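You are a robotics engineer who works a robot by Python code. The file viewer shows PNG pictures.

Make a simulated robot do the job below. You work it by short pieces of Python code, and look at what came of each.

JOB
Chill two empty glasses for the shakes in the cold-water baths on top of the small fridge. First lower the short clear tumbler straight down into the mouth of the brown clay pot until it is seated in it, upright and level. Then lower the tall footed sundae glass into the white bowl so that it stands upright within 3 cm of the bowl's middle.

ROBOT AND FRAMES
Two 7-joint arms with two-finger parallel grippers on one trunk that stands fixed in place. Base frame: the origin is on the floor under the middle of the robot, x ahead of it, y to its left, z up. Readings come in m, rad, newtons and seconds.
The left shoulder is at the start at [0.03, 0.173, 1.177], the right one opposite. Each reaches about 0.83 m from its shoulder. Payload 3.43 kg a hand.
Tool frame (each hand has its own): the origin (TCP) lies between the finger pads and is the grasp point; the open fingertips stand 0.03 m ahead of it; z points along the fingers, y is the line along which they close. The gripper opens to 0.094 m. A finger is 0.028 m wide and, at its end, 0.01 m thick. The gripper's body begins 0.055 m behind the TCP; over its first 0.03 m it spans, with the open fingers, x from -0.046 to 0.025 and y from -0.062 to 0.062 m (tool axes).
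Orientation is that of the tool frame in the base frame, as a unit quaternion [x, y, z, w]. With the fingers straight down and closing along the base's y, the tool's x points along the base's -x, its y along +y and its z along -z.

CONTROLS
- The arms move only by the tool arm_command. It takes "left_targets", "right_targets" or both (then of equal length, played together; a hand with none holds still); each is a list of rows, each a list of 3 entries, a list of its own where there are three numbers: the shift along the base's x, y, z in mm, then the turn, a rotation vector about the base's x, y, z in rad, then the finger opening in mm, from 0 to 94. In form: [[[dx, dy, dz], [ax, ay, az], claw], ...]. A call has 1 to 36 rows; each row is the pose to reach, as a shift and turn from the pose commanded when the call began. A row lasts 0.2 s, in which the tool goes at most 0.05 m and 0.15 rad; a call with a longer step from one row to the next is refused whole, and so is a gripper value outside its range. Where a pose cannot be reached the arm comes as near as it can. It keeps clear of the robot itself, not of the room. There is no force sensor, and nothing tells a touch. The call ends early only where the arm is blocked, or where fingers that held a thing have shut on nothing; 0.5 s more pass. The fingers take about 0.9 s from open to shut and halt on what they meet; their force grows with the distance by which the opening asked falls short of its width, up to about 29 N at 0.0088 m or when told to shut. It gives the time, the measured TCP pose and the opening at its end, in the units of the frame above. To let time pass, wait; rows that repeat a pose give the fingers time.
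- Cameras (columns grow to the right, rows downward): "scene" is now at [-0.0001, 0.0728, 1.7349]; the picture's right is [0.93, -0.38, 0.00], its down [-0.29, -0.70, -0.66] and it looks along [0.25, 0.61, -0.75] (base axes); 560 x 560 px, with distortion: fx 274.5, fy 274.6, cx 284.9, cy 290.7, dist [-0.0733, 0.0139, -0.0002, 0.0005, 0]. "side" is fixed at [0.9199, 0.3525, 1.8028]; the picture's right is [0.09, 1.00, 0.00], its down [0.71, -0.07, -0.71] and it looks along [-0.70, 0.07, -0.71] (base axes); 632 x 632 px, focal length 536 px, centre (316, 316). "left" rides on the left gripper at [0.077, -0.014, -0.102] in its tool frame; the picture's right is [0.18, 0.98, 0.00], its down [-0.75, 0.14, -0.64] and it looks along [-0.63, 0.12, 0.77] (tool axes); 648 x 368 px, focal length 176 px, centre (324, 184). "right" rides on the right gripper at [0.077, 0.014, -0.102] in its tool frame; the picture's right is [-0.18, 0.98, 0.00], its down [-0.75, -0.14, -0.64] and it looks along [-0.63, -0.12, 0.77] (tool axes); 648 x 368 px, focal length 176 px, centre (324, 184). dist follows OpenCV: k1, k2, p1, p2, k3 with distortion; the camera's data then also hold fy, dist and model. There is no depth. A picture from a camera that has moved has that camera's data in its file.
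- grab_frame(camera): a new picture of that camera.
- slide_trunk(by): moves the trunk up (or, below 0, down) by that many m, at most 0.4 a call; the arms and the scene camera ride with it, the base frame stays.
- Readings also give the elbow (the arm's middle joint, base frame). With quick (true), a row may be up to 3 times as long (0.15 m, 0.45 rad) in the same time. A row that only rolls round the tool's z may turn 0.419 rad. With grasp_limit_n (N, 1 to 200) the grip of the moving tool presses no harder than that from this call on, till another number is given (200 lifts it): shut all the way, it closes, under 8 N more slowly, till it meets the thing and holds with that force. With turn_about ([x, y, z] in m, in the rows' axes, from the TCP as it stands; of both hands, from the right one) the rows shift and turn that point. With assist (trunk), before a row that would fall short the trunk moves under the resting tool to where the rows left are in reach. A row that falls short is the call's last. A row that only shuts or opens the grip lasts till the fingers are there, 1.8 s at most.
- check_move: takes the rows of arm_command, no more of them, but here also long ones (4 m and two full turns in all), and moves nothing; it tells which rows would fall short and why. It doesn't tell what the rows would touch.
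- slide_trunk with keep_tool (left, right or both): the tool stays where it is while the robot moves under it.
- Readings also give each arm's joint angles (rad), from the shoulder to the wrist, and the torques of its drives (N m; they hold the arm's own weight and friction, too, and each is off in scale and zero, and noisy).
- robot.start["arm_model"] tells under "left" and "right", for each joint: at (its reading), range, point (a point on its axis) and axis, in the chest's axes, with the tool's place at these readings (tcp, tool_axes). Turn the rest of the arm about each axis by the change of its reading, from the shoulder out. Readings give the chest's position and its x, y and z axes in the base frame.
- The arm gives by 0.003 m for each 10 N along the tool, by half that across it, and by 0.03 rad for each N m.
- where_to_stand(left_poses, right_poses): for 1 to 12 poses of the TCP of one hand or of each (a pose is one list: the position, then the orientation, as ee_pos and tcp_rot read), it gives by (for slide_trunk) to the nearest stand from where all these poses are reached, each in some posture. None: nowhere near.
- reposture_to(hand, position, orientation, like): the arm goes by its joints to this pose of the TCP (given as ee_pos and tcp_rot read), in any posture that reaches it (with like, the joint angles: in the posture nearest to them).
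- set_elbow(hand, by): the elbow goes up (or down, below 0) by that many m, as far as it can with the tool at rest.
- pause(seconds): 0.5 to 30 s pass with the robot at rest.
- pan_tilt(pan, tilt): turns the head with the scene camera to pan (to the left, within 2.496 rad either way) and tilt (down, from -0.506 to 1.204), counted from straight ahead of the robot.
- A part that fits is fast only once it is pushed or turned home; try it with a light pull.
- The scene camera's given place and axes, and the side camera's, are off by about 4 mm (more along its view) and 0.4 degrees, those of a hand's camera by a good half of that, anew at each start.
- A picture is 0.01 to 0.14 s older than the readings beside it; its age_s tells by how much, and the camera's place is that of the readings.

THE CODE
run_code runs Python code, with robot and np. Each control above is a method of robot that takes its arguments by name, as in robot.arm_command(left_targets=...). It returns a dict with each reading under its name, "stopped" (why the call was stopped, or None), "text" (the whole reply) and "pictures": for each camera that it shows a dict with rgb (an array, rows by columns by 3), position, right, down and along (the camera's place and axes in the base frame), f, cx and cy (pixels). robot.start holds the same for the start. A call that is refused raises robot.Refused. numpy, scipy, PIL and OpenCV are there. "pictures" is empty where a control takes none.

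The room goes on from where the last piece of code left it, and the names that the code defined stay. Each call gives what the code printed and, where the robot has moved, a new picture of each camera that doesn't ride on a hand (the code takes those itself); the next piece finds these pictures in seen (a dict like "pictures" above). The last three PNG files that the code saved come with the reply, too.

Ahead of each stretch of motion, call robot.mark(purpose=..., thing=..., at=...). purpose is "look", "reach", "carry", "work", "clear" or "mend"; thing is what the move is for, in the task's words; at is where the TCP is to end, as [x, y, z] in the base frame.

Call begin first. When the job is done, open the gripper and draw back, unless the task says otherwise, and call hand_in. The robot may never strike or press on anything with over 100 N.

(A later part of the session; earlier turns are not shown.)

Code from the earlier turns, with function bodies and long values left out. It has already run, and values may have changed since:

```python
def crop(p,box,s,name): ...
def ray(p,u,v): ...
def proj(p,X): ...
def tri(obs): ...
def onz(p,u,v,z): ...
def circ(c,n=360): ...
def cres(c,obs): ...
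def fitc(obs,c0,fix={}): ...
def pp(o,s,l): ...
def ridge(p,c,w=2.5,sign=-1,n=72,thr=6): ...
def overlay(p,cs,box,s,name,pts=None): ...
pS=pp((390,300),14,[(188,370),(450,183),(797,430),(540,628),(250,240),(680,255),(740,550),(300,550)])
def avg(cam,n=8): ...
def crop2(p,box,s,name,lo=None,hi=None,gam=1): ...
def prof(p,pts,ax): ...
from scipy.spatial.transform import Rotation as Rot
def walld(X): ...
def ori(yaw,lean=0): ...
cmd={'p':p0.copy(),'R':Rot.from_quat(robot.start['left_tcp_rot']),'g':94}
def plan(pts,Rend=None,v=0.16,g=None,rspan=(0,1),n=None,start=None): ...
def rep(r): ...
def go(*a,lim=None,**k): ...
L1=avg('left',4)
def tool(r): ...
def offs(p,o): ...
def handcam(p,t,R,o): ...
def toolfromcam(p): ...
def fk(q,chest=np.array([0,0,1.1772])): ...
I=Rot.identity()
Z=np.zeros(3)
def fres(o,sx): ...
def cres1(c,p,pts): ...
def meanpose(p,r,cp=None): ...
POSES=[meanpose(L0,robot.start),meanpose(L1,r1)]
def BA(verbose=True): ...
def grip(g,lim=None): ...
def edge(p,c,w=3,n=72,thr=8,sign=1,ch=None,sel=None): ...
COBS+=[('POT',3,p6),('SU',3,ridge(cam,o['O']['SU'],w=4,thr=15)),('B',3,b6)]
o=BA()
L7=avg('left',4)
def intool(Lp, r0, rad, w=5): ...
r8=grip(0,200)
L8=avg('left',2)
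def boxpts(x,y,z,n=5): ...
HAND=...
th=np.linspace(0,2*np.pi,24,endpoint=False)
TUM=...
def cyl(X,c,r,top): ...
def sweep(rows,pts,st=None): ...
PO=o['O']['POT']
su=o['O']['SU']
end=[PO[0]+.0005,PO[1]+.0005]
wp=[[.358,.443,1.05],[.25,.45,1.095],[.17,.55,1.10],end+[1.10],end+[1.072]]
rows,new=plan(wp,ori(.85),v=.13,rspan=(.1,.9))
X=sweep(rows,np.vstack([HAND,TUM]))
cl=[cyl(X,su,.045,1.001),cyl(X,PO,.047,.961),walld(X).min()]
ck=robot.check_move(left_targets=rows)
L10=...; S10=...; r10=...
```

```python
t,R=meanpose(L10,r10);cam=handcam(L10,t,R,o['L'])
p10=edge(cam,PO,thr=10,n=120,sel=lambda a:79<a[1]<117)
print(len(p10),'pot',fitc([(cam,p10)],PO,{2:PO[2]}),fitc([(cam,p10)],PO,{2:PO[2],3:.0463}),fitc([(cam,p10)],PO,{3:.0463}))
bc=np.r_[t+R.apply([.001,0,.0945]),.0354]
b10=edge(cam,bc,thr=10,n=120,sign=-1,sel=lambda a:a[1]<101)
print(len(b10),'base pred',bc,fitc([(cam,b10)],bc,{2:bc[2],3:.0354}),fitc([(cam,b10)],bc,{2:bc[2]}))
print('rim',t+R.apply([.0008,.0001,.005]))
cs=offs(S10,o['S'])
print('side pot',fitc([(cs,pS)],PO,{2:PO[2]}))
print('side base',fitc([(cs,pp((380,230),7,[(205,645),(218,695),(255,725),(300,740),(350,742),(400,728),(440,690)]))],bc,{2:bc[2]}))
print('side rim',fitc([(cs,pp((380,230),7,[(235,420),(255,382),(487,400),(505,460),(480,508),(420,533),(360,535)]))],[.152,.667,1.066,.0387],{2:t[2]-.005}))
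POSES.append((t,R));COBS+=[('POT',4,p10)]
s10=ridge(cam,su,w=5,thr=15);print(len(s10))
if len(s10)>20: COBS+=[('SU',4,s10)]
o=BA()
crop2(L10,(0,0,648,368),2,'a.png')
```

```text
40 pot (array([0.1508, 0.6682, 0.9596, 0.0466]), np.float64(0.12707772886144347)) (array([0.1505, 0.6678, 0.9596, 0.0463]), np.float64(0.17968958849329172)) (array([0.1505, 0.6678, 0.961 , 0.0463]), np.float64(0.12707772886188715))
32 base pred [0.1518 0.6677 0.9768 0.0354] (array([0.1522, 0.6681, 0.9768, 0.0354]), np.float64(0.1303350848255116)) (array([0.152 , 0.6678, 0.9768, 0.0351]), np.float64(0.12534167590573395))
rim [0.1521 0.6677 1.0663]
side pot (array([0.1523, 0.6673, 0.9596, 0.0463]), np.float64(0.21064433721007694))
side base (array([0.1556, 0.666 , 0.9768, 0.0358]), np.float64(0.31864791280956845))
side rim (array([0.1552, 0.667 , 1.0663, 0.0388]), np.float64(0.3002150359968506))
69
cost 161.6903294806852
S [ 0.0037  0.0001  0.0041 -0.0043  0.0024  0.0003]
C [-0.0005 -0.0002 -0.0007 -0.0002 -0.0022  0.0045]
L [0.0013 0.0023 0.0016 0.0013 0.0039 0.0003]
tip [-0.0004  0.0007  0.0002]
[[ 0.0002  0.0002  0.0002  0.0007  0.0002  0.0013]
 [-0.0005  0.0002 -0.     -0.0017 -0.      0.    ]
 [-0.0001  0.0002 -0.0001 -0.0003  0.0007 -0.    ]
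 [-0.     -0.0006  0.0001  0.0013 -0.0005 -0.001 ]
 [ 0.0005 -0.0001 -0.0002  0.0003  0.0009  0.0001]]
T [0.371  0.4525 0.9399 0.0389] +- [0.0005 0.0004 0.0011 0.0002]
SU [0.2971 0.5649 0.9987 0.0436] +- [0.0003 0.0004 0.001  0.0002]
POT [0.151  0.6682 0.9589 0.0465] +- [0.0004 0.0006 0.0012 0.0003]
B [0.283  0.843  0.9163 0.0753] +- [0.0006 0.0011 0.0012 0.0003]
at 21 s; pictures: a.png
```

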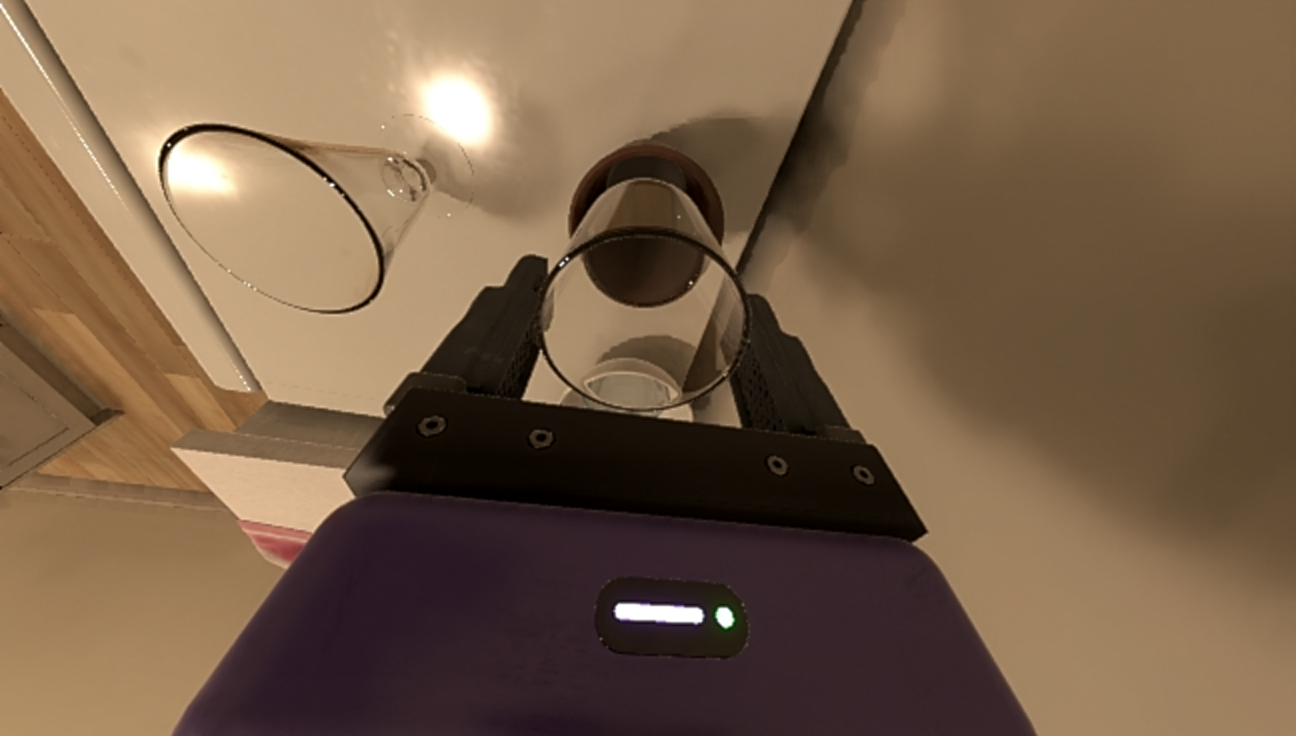

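```python
b=cmd['p']+[-.0016,.0002,0]
r11=go([[b[0],b[1],1.058],[b[0],b[1],1.04],[b[0],b[1],1.001]],v=.055)
def state(r):
    Lp=avg('left',3);Sp=avg('side',3);t,R=meanpose(Lp,r)
    print('mean',t,'err',(t-cmd['p'])*1000,'fk err',(fk(r['left_joint angles'],np.array([0,0,r['chest position'][2]]))[0]-cmd['p'])*1000)
    return Lp,Sp,t,R
print('before fk err',(fk(r10['left_joint angles'],np.array([0,0,r10['chest position'][2]]))[0]-np.array(end+[1.072]))*1000)
L11,S11,t,R=state(r11);print(intool(L11,[.001,0,.005],.0387))
PO=o['O']['POT']
overlay(handcam(L11,t,R,o['L']),[PO],(220,60,420,220),7,'a.png')
overlay(offs(S11,o['S']),[PO],(385,270,470,380),10,'b.png')
```

```text
t 23.2 stop None pos [0.1517 0.668  1.0002] err mm [ 0.6777  0.0019 -0.8   ] rot err [ 0.001   0.0026 -0.0006] gap 0.0786
   q [1.004, 0.513, -0.449, 1.459, 0.183, 0.871, -0.606] tau [-1.14, -18.35, -1.24, -7.05, 0.15, -0.34, -0.17] elbow [0.117, 0.4198, 1.3701] chest [0.0, -0.0008, 1.1774]
before fk err [ 0.6419 -0.4016 -0.2866]
mean [0.1511 0.6686 1.0003] err [ 0.1229  0.6347 -0.7119] fk err [-0.7177  0.3641 -0.6006]
(array([0.0008, 0.0002, 0.005 , 0.0387]), np.float64(0.3994399241578799), 40)
at 23 s; pictures: scene, side, a.png, b.png
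```

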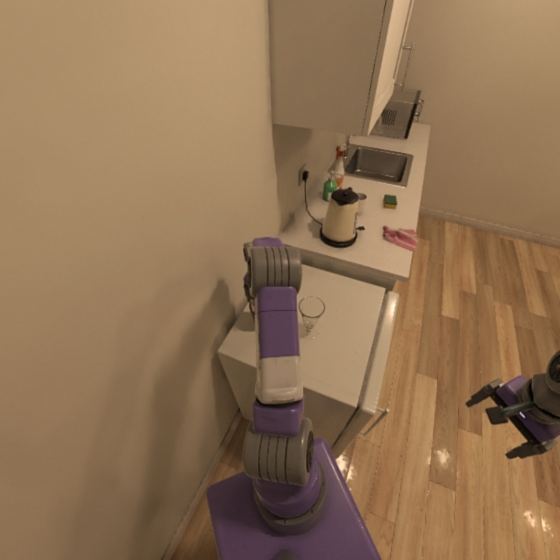

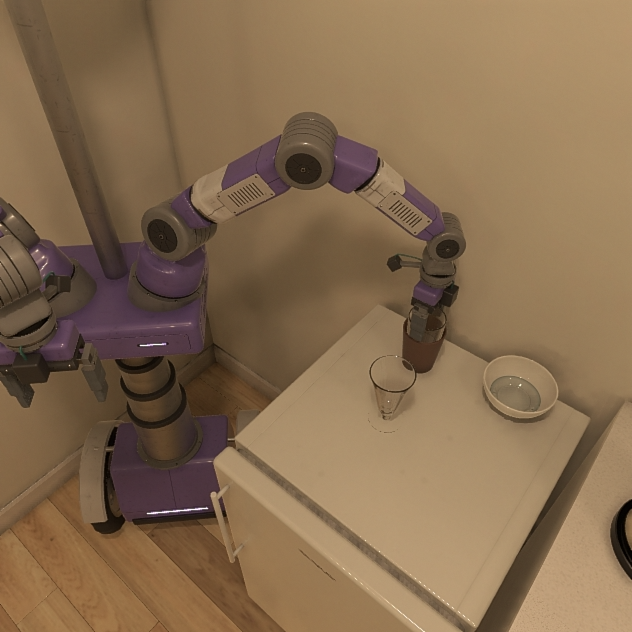

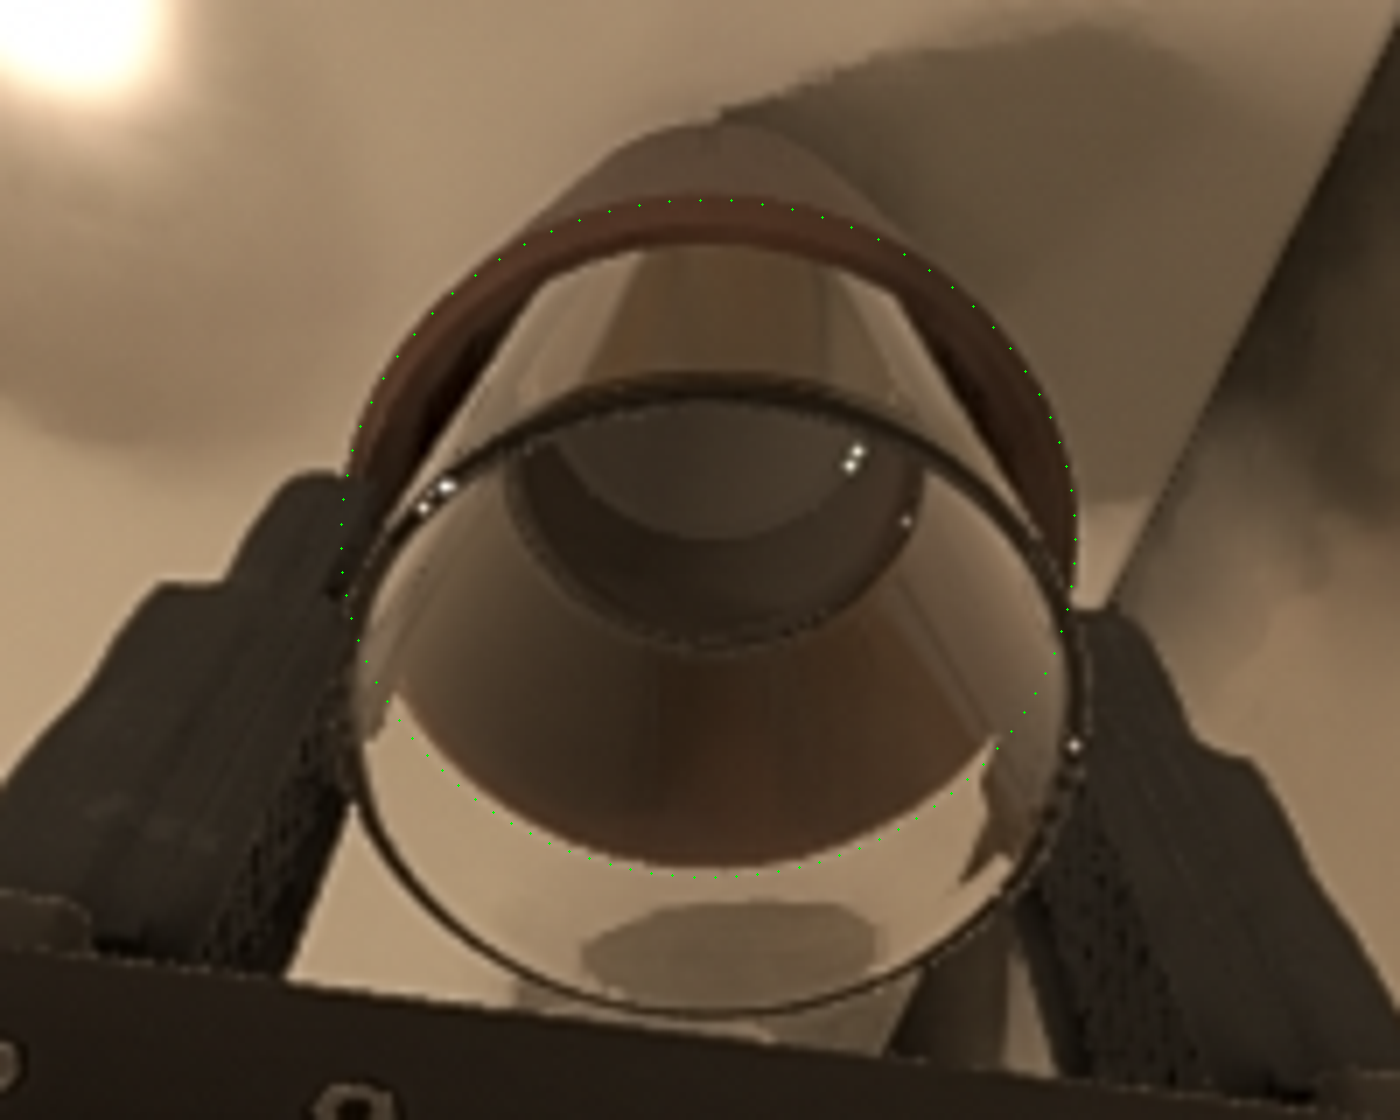

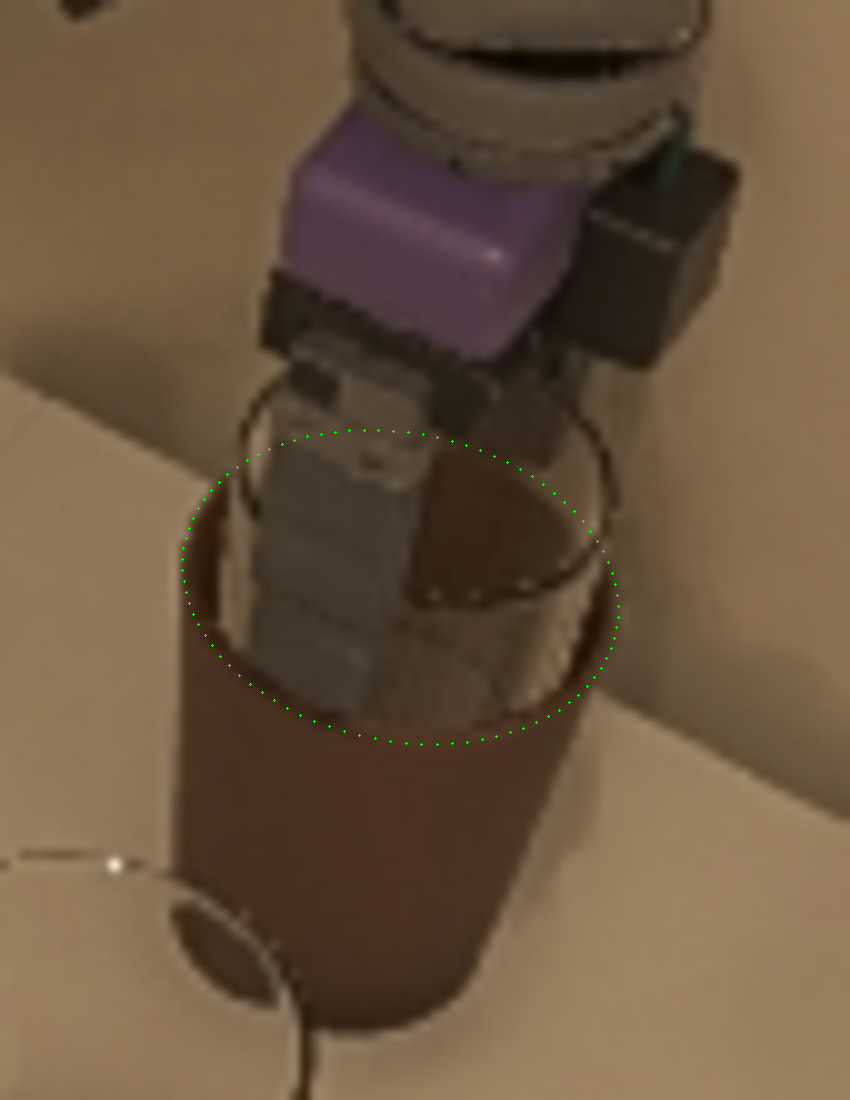

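```python
def potrel(Lp,z0):
    cam=handcam(Lp,Z,I,o['L']);c=np.array([.001,0,z0,.0416])
    return cam
r12=go([cmd['p']+[0,0,-.007]],n=3)
L12,S12,t,R=state(r12);print(intool(L12,[.001,0,.005],.0387))
overlay(handcam(L12,t,R,o['L']),[PO],(220,60,420,220),7,'a.png')
crop2(S12,(385,270,470,380),10,'b.png',gam=.7)
for Lp,r in [(L11,r11),(L12,r12)]:
    t,R=meanpose(Lp,r);cam=handcam(Lp,t,cmd['R'],o['L']);s_=ridge(cam,o['O']['SU'],w=6,thr=15)
    c,e=fitc([(cam,s_)],o['O']['SU'],{3:.0435});print('sundae rel',c[:3]-t,e,len(s_))
```

```text
t 24.0 stop None pos [0.1509 0.6674 0.9934] err mm [-0.1223 -0.5981 -0.6   ] rot err [ 0.0018  0.0008 -0.0006] gap 0.0786
   q [1.007, 0.524, -0.443, 1.464, 0.188, 0.855, -0.609] tau [-1.22, -17.79, -1.03, -7.76, 0.14, -0.17, -0.18] elbow [0.1174, 0.4206, 1.3637] chest [0.0, -0.0008, 1.1774]
mean [0.1511 0.6676 0.9938] err [ 0.0882 -0.3836 -0.2099] fk err [ 0.9872 -0.5844 -0.4985]
(array([0.0009, 0.0003, 0.0049, 0.0387]), np.float64(0.4050008151295137), 40)
sundae rel [ 0.1442 -0.1037 -0.0001] 0.7751244845019841 39
sundae rel [ 0.144  -0.1031  0.0064] 0.7419813049570029 38
at 24 s; pictures: scene, side, a.png, b.png
```

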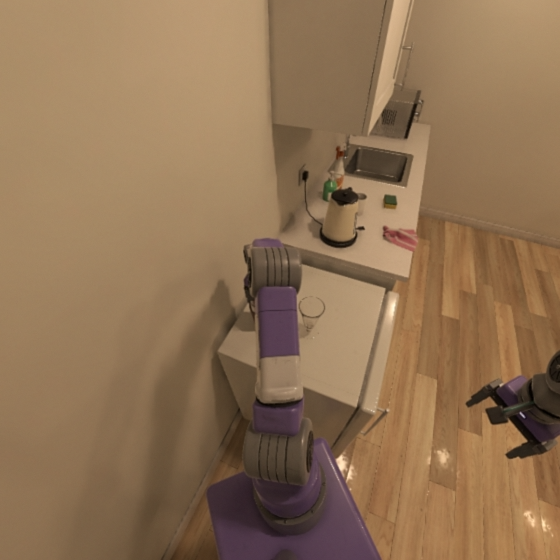

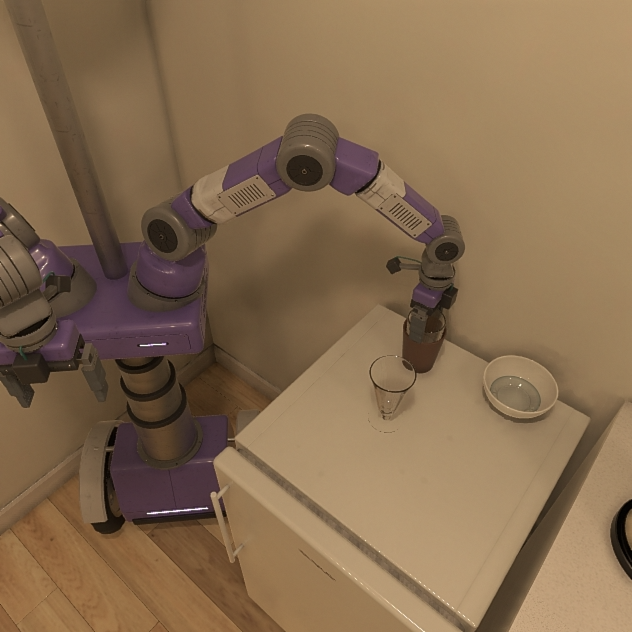

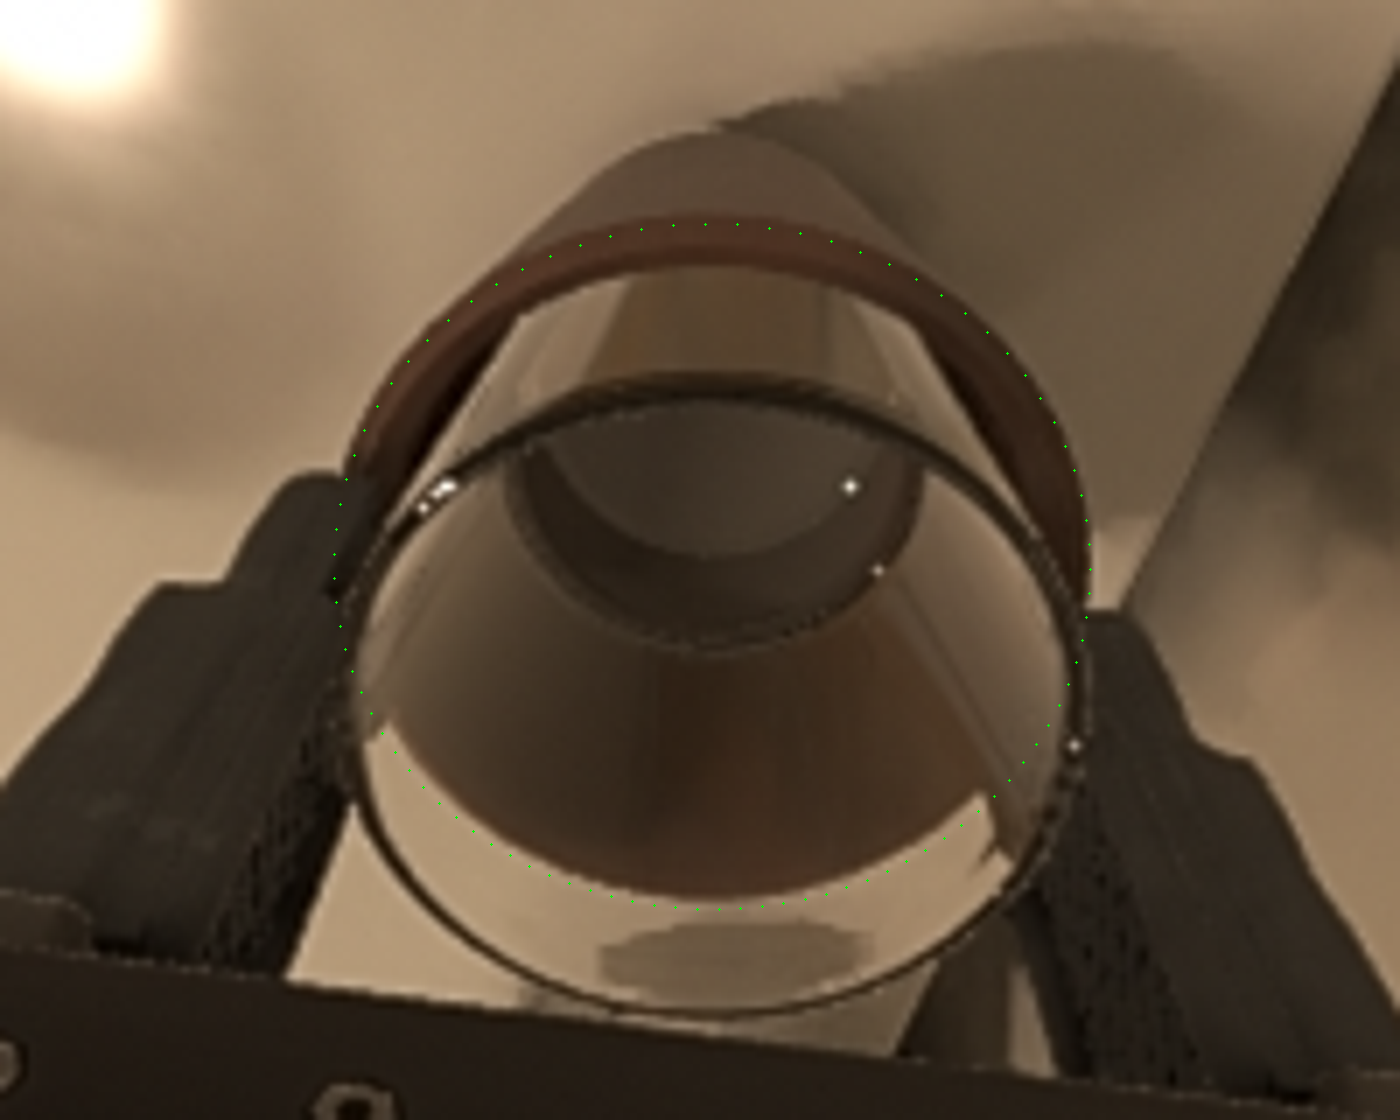

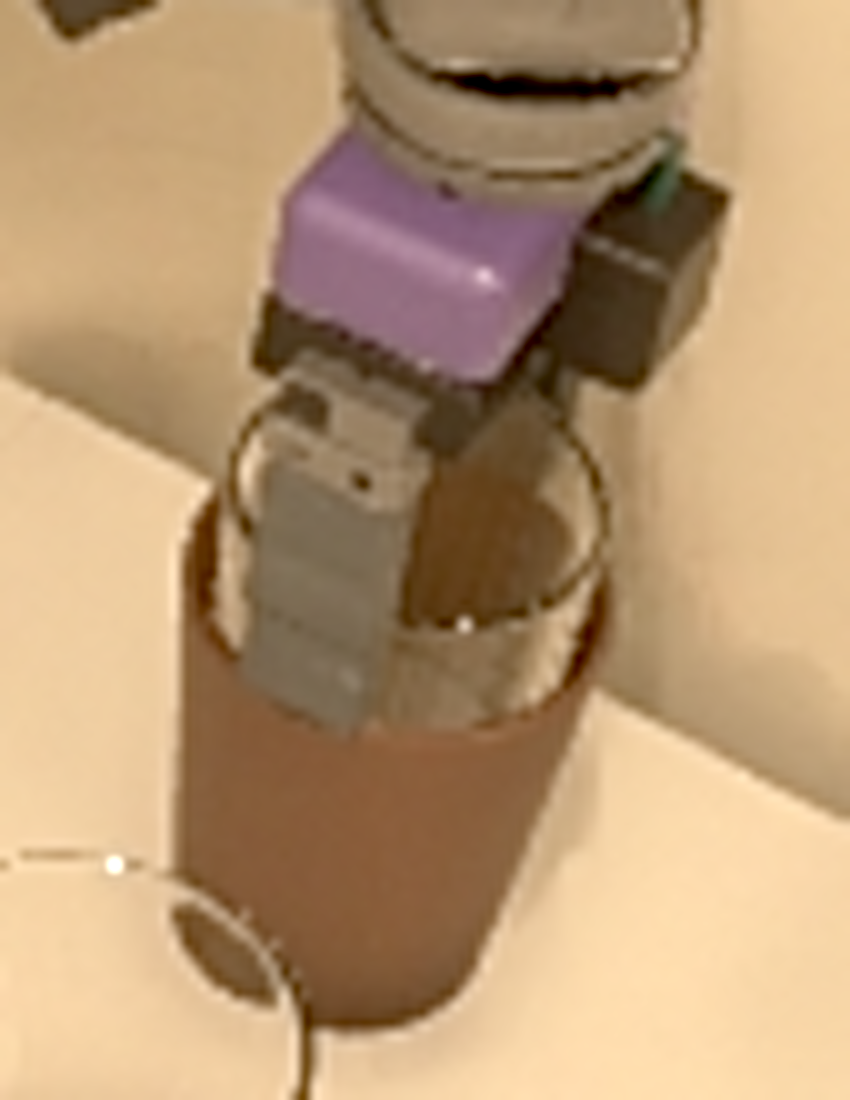

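```python
r13=go([cmd['p']+[0,0,-.003]],n=2)
L13,S13,t,R=state(r13);print(intool(L13,[.001,0,.005],.0387))
for Lp,r in [(L12,r12),(L13,r13)]:
    t,R=meanpose(Lp,r);cam=handcam(Lp,t,cmd['R'],o['L']);s_=ridge(cam,o['O']['SU'],w=6,thr=15)
    c,e=fitc([(cam,s_)],o['O']['SU'],{3:.0435});print('sundae rel',c[:3]-t,e,len(s_))
crop2(L13,(220,60,420,220),7,'a.png',gam=.7)
crop2(S13,(385,270,470,380),10,'b.png',gam=.7)
```

```text
t 24.6 stop None pos [0.1513 0.6666 0.9911] err mm [ 0.2777 -1.3981  0.1   ] rot err [ 0.0045 -0.0002 -0.0006] gap 0.0786
   q [1.011, 0.525, -0.442, 1.47, 0.192, 0.846, -0.613] tau [-0.51, -16.63, -1.43, -6.46, -0.17, -0.26, -0.18] elbow [0.1173, 0.4215, 1.3695] chest [0.0001, -0.0009, 1.1774]
mean [0.151  0.6676 0.9913] err [ 0.0271 -0.4424  0.3111] fk err [-0.582  -0.8042  0.3499]
(array([0.0008, 0.0003, 0.0049, 0.0387]), np.float64(0.4225876544050544), 41)
sundae rel [ 0.144  -0.1031  0.0064] 0.7419813049570029 38
sundae rel [ 0.1459 -0.1027  0.0075] 0.8675289900476193 36
at 25 s; pictures: scene, side, a.png, b.png
```

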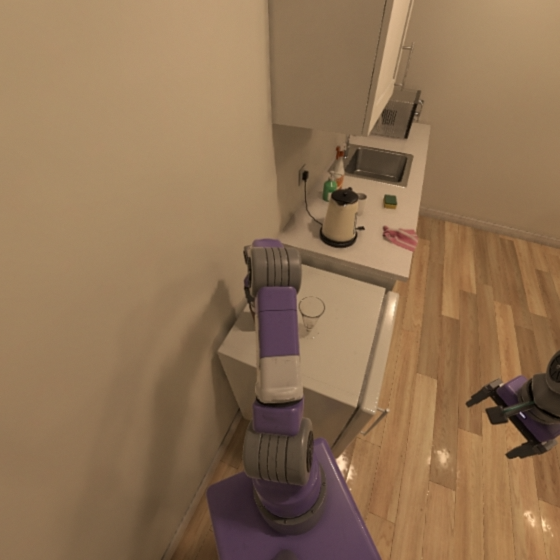

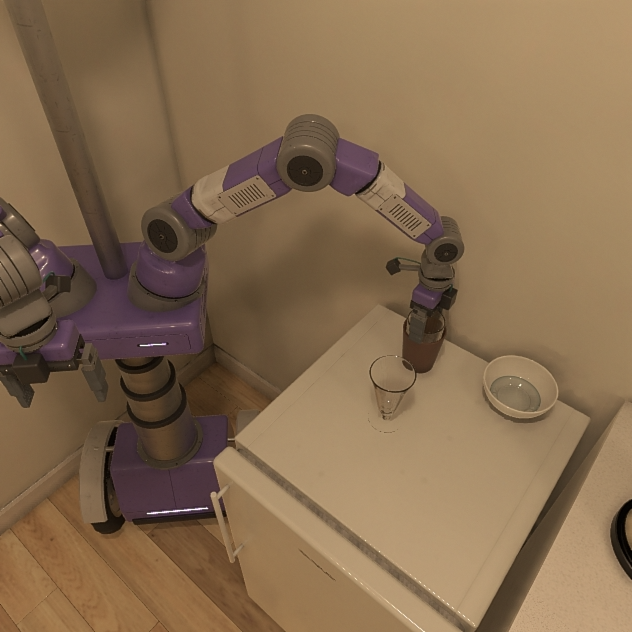

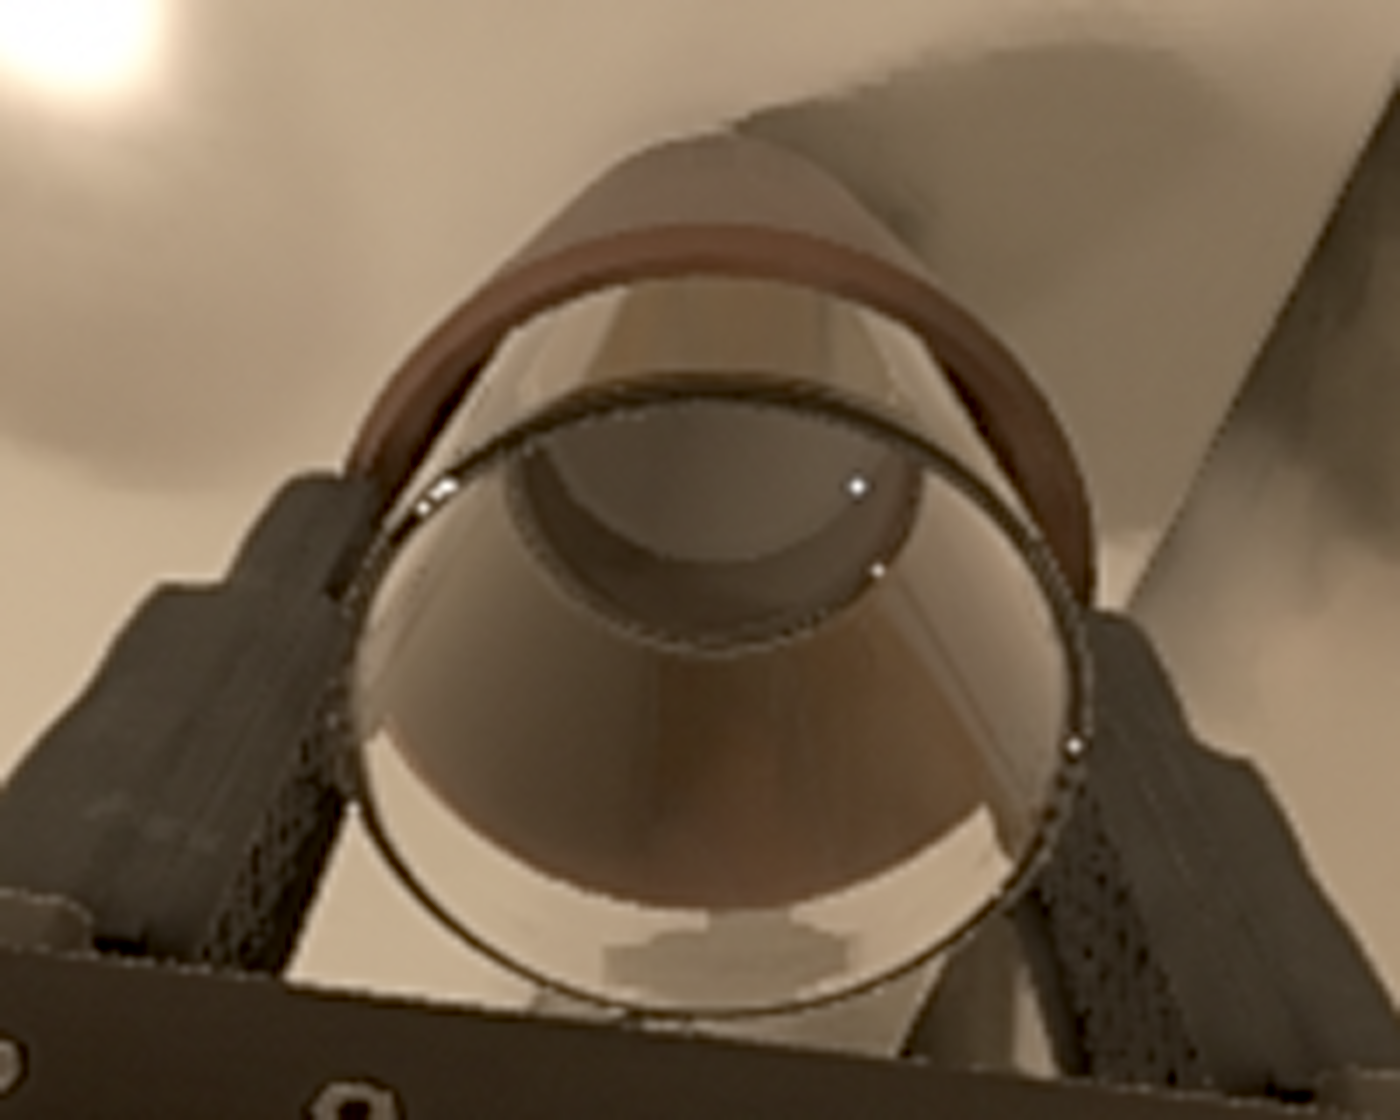

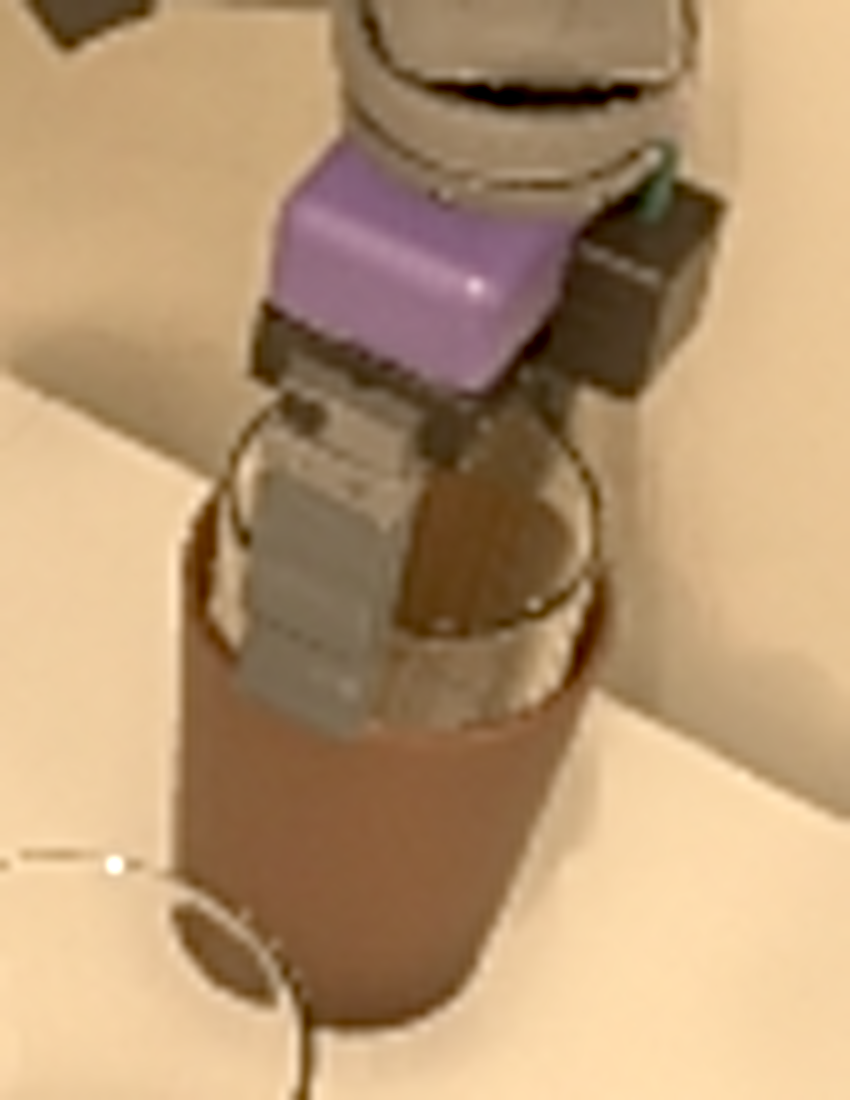

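```python
robot.mark(purpose='clear',thing='short clear tumbler',at=[.151,.668,1.05])
r14=grip(94)
L14,S14,t,R=state(r14);print(intool(L14,[.001,0,.006],.0387,w=8))
crop2(L14,(220,60,420,220),7,'a.png',gam=.7)
crop2(S14,(385,270,470,380),10,'b.png',gam=.7)
crop2(L14,(0,0,648,368),2,'c.png')
```

```text
t 25.4 stop None pos [0.1514 0.6664 0.9905] err mm [ 0.3777 -1.5981 -0.5   ] rot err [ 0.0053 -0.002  -0.0006] gap 0.0936
   q [1.014, 0.527, -0.44, 1.47, 0.195, 0.843, -0.616] tau [-1.44, -16.64, -1.16, -6.46, 0.08, -0.19, -0.21] elbow [0.1166, 0.4222, 1.3658] chest [-0.0001, -0.001, 1.1774]
mean [0.1511 0.6674 0.9907] err [ 0.0281 -0.5718 -0.3041] fk err [-0.7321 -0.5216 -0.8239]
(array([0.0008, 0.0001, 0.0043, 0.0387]), np.float64(0.4315669896325868), 50)
at 25 s; pictures: scene, side, a.png, b.png, c.png
```

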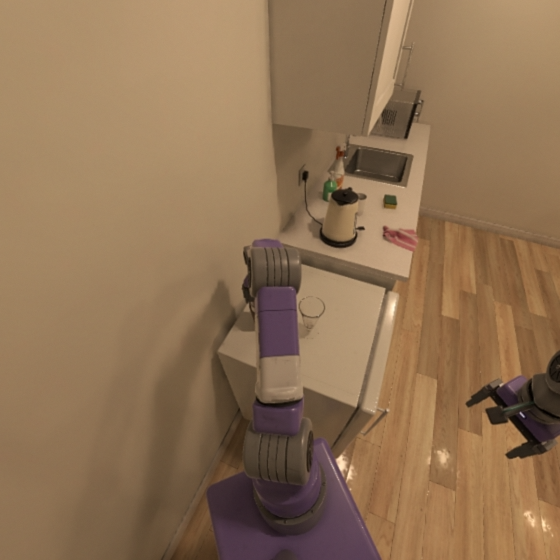

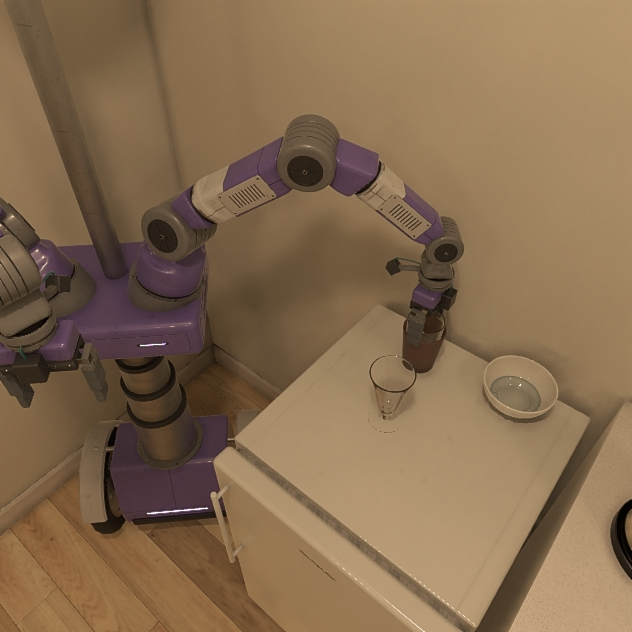

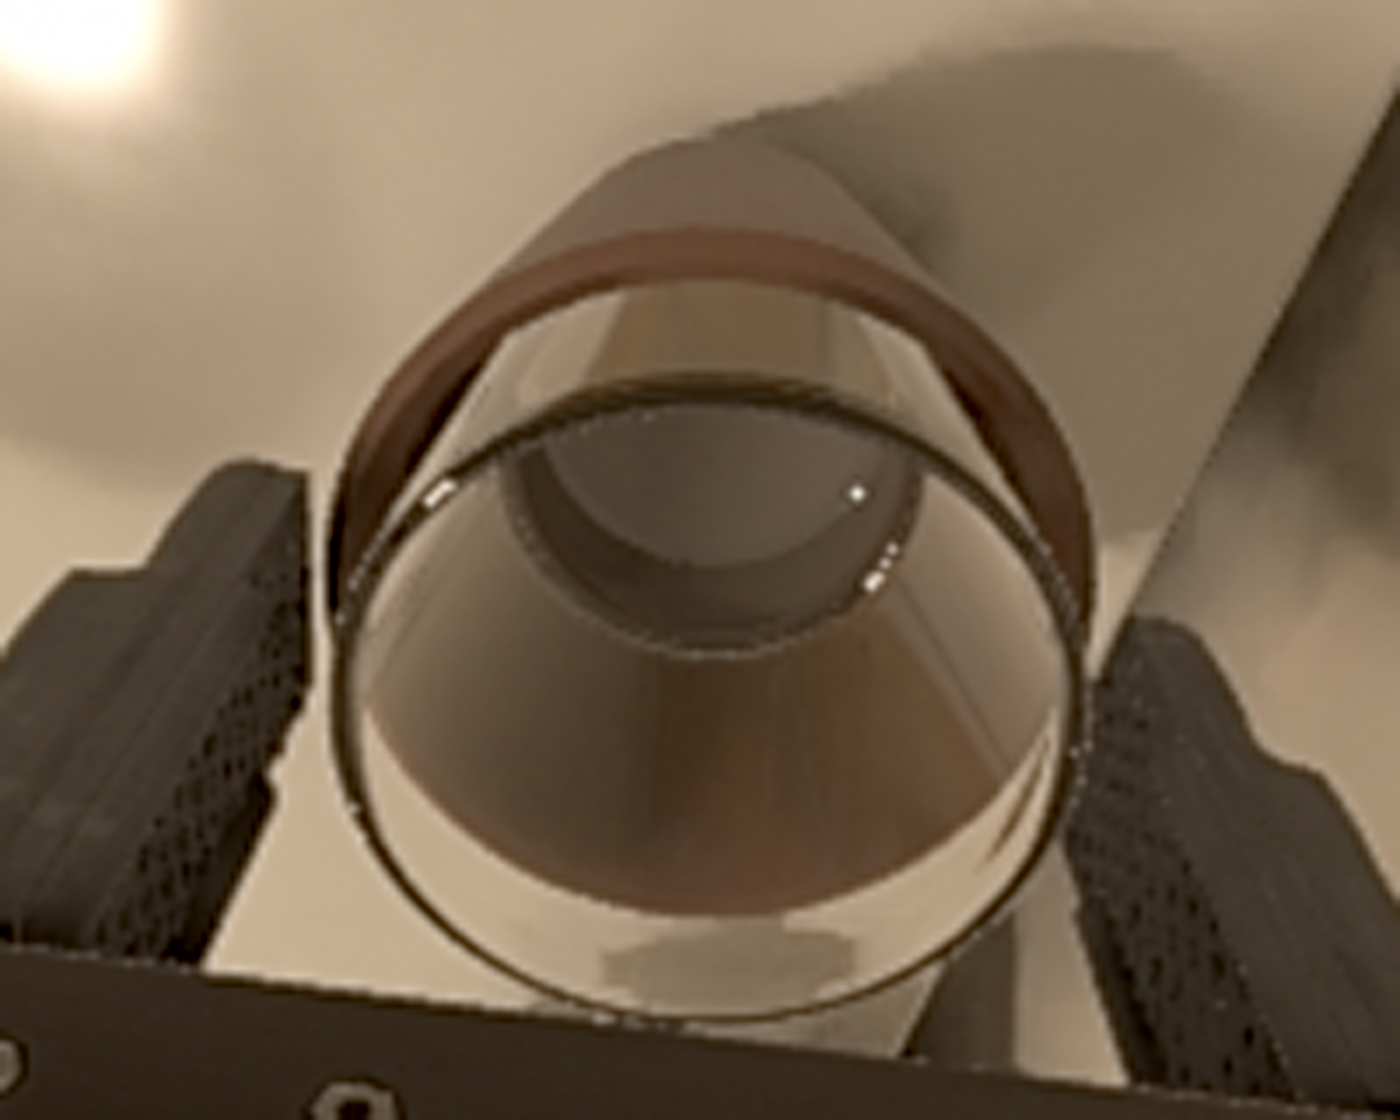

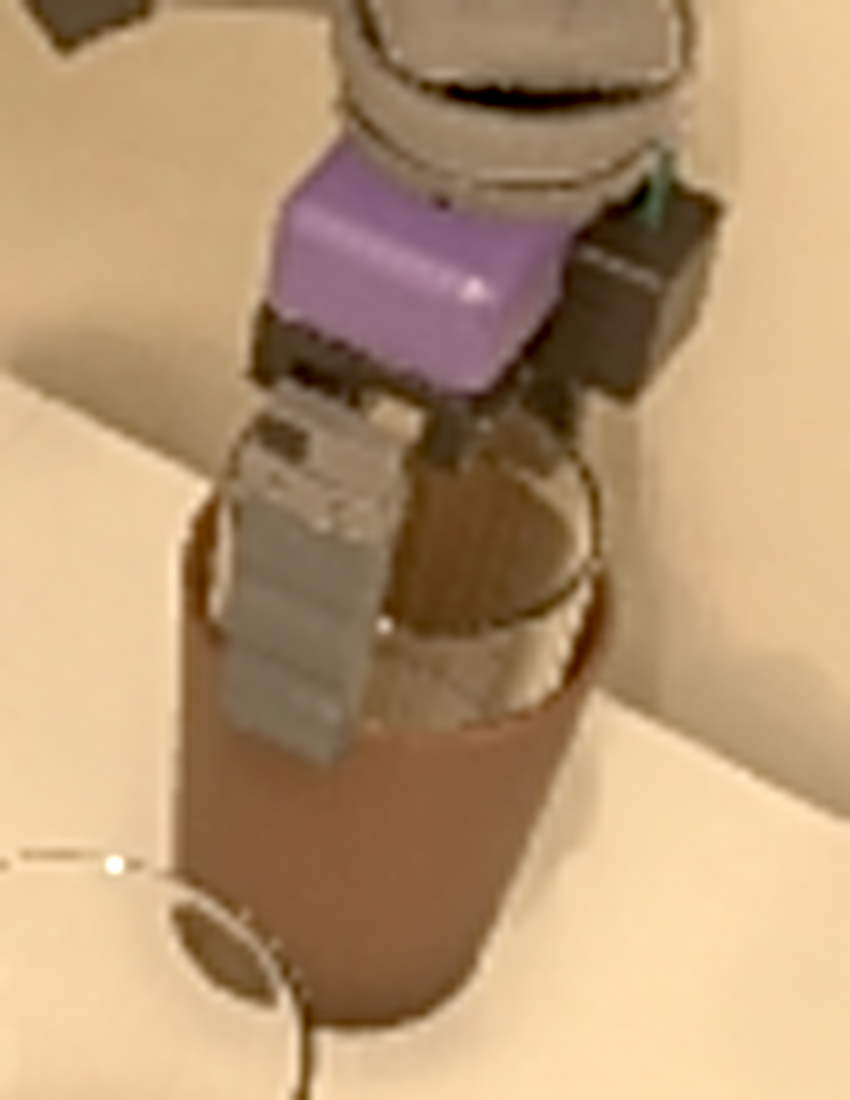

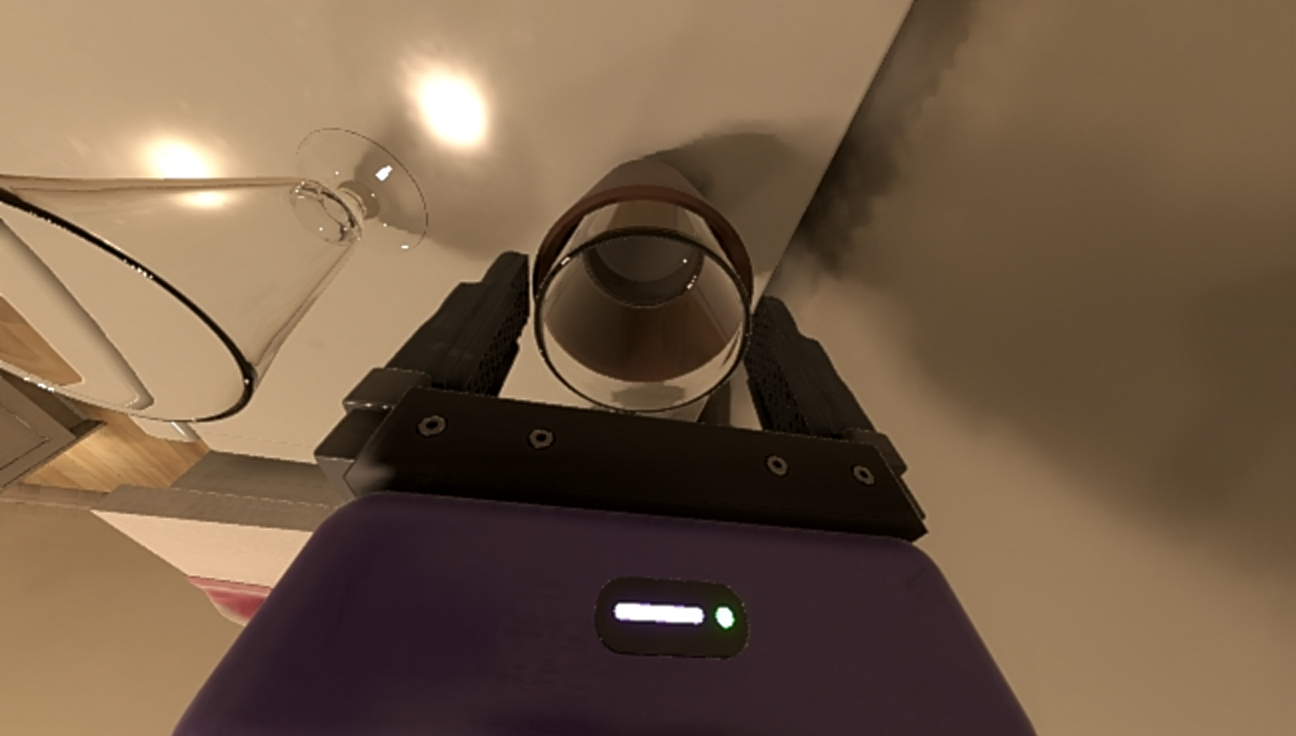

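```python
t,R=meanpose(L14,r14);cam14=handcam(L14,t,R,o['L']);su=o['O']['SU'];B=o['O']['B']
zs=np.array([.876,.89,.912,.93,.945,.96,.975,.987,.998]);rs=np.array([.0155,.0187,.0235,.0275,.0305,.034,.0375,.0405,.0447])
overlay(cam14,[[su[0],su[1],z,r] for z,r in zip(zs,rs)]+[[su[0],su[1],.852,.036]],(0,50,230,220),6,'a.png')
cam1=dict(o['cams'][1],rgb=L1['rgb']);cam10=dict(o['cams'][4],rgb=L10['rgb'])
crop2(L10,(70,45,250,165),8,'b.png')
crop2(L7,(390,80,648,290),6,'c.png')
print('bowl floor',fitc([(o['cams']['S'],pp((300,290),5,[(988,520),(1005,488),(1050,478),(1100,490),(1140,520),(1155,560),(1145,590)])),(o['cams'][0],pp((280,0),6,[(1030,625),(1070,653),(1120,642),(1170,603),(1200,550),(1195,505)]))],[.283,.843,.857,.035]))
print('bowl water',fitc([(o['cams']['S'],pp((300,290),5,[(950,490),(975,447),(1040,429),(1110,441),(1170,480),(1203,540),(1190,597)])),(o['cams'][0],pp((280,0),6,[(1015,685),(1070,702),(1150,675),(1220,612),(1268,530),(1260,460),(1200,437)]))],[.283,.843,.87,.05]))
```

```text
bowl floor (array([0.2832, 0.8445, 0.8627, 0.0345]), np.float64(0.2392809754102953))
bowl water (array([0.2829, 0.8434, 0.8741, 0.0525]), np.float64(0.3018629181685703))
at 25 s; pictures: a.png, b.png, c.png
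```

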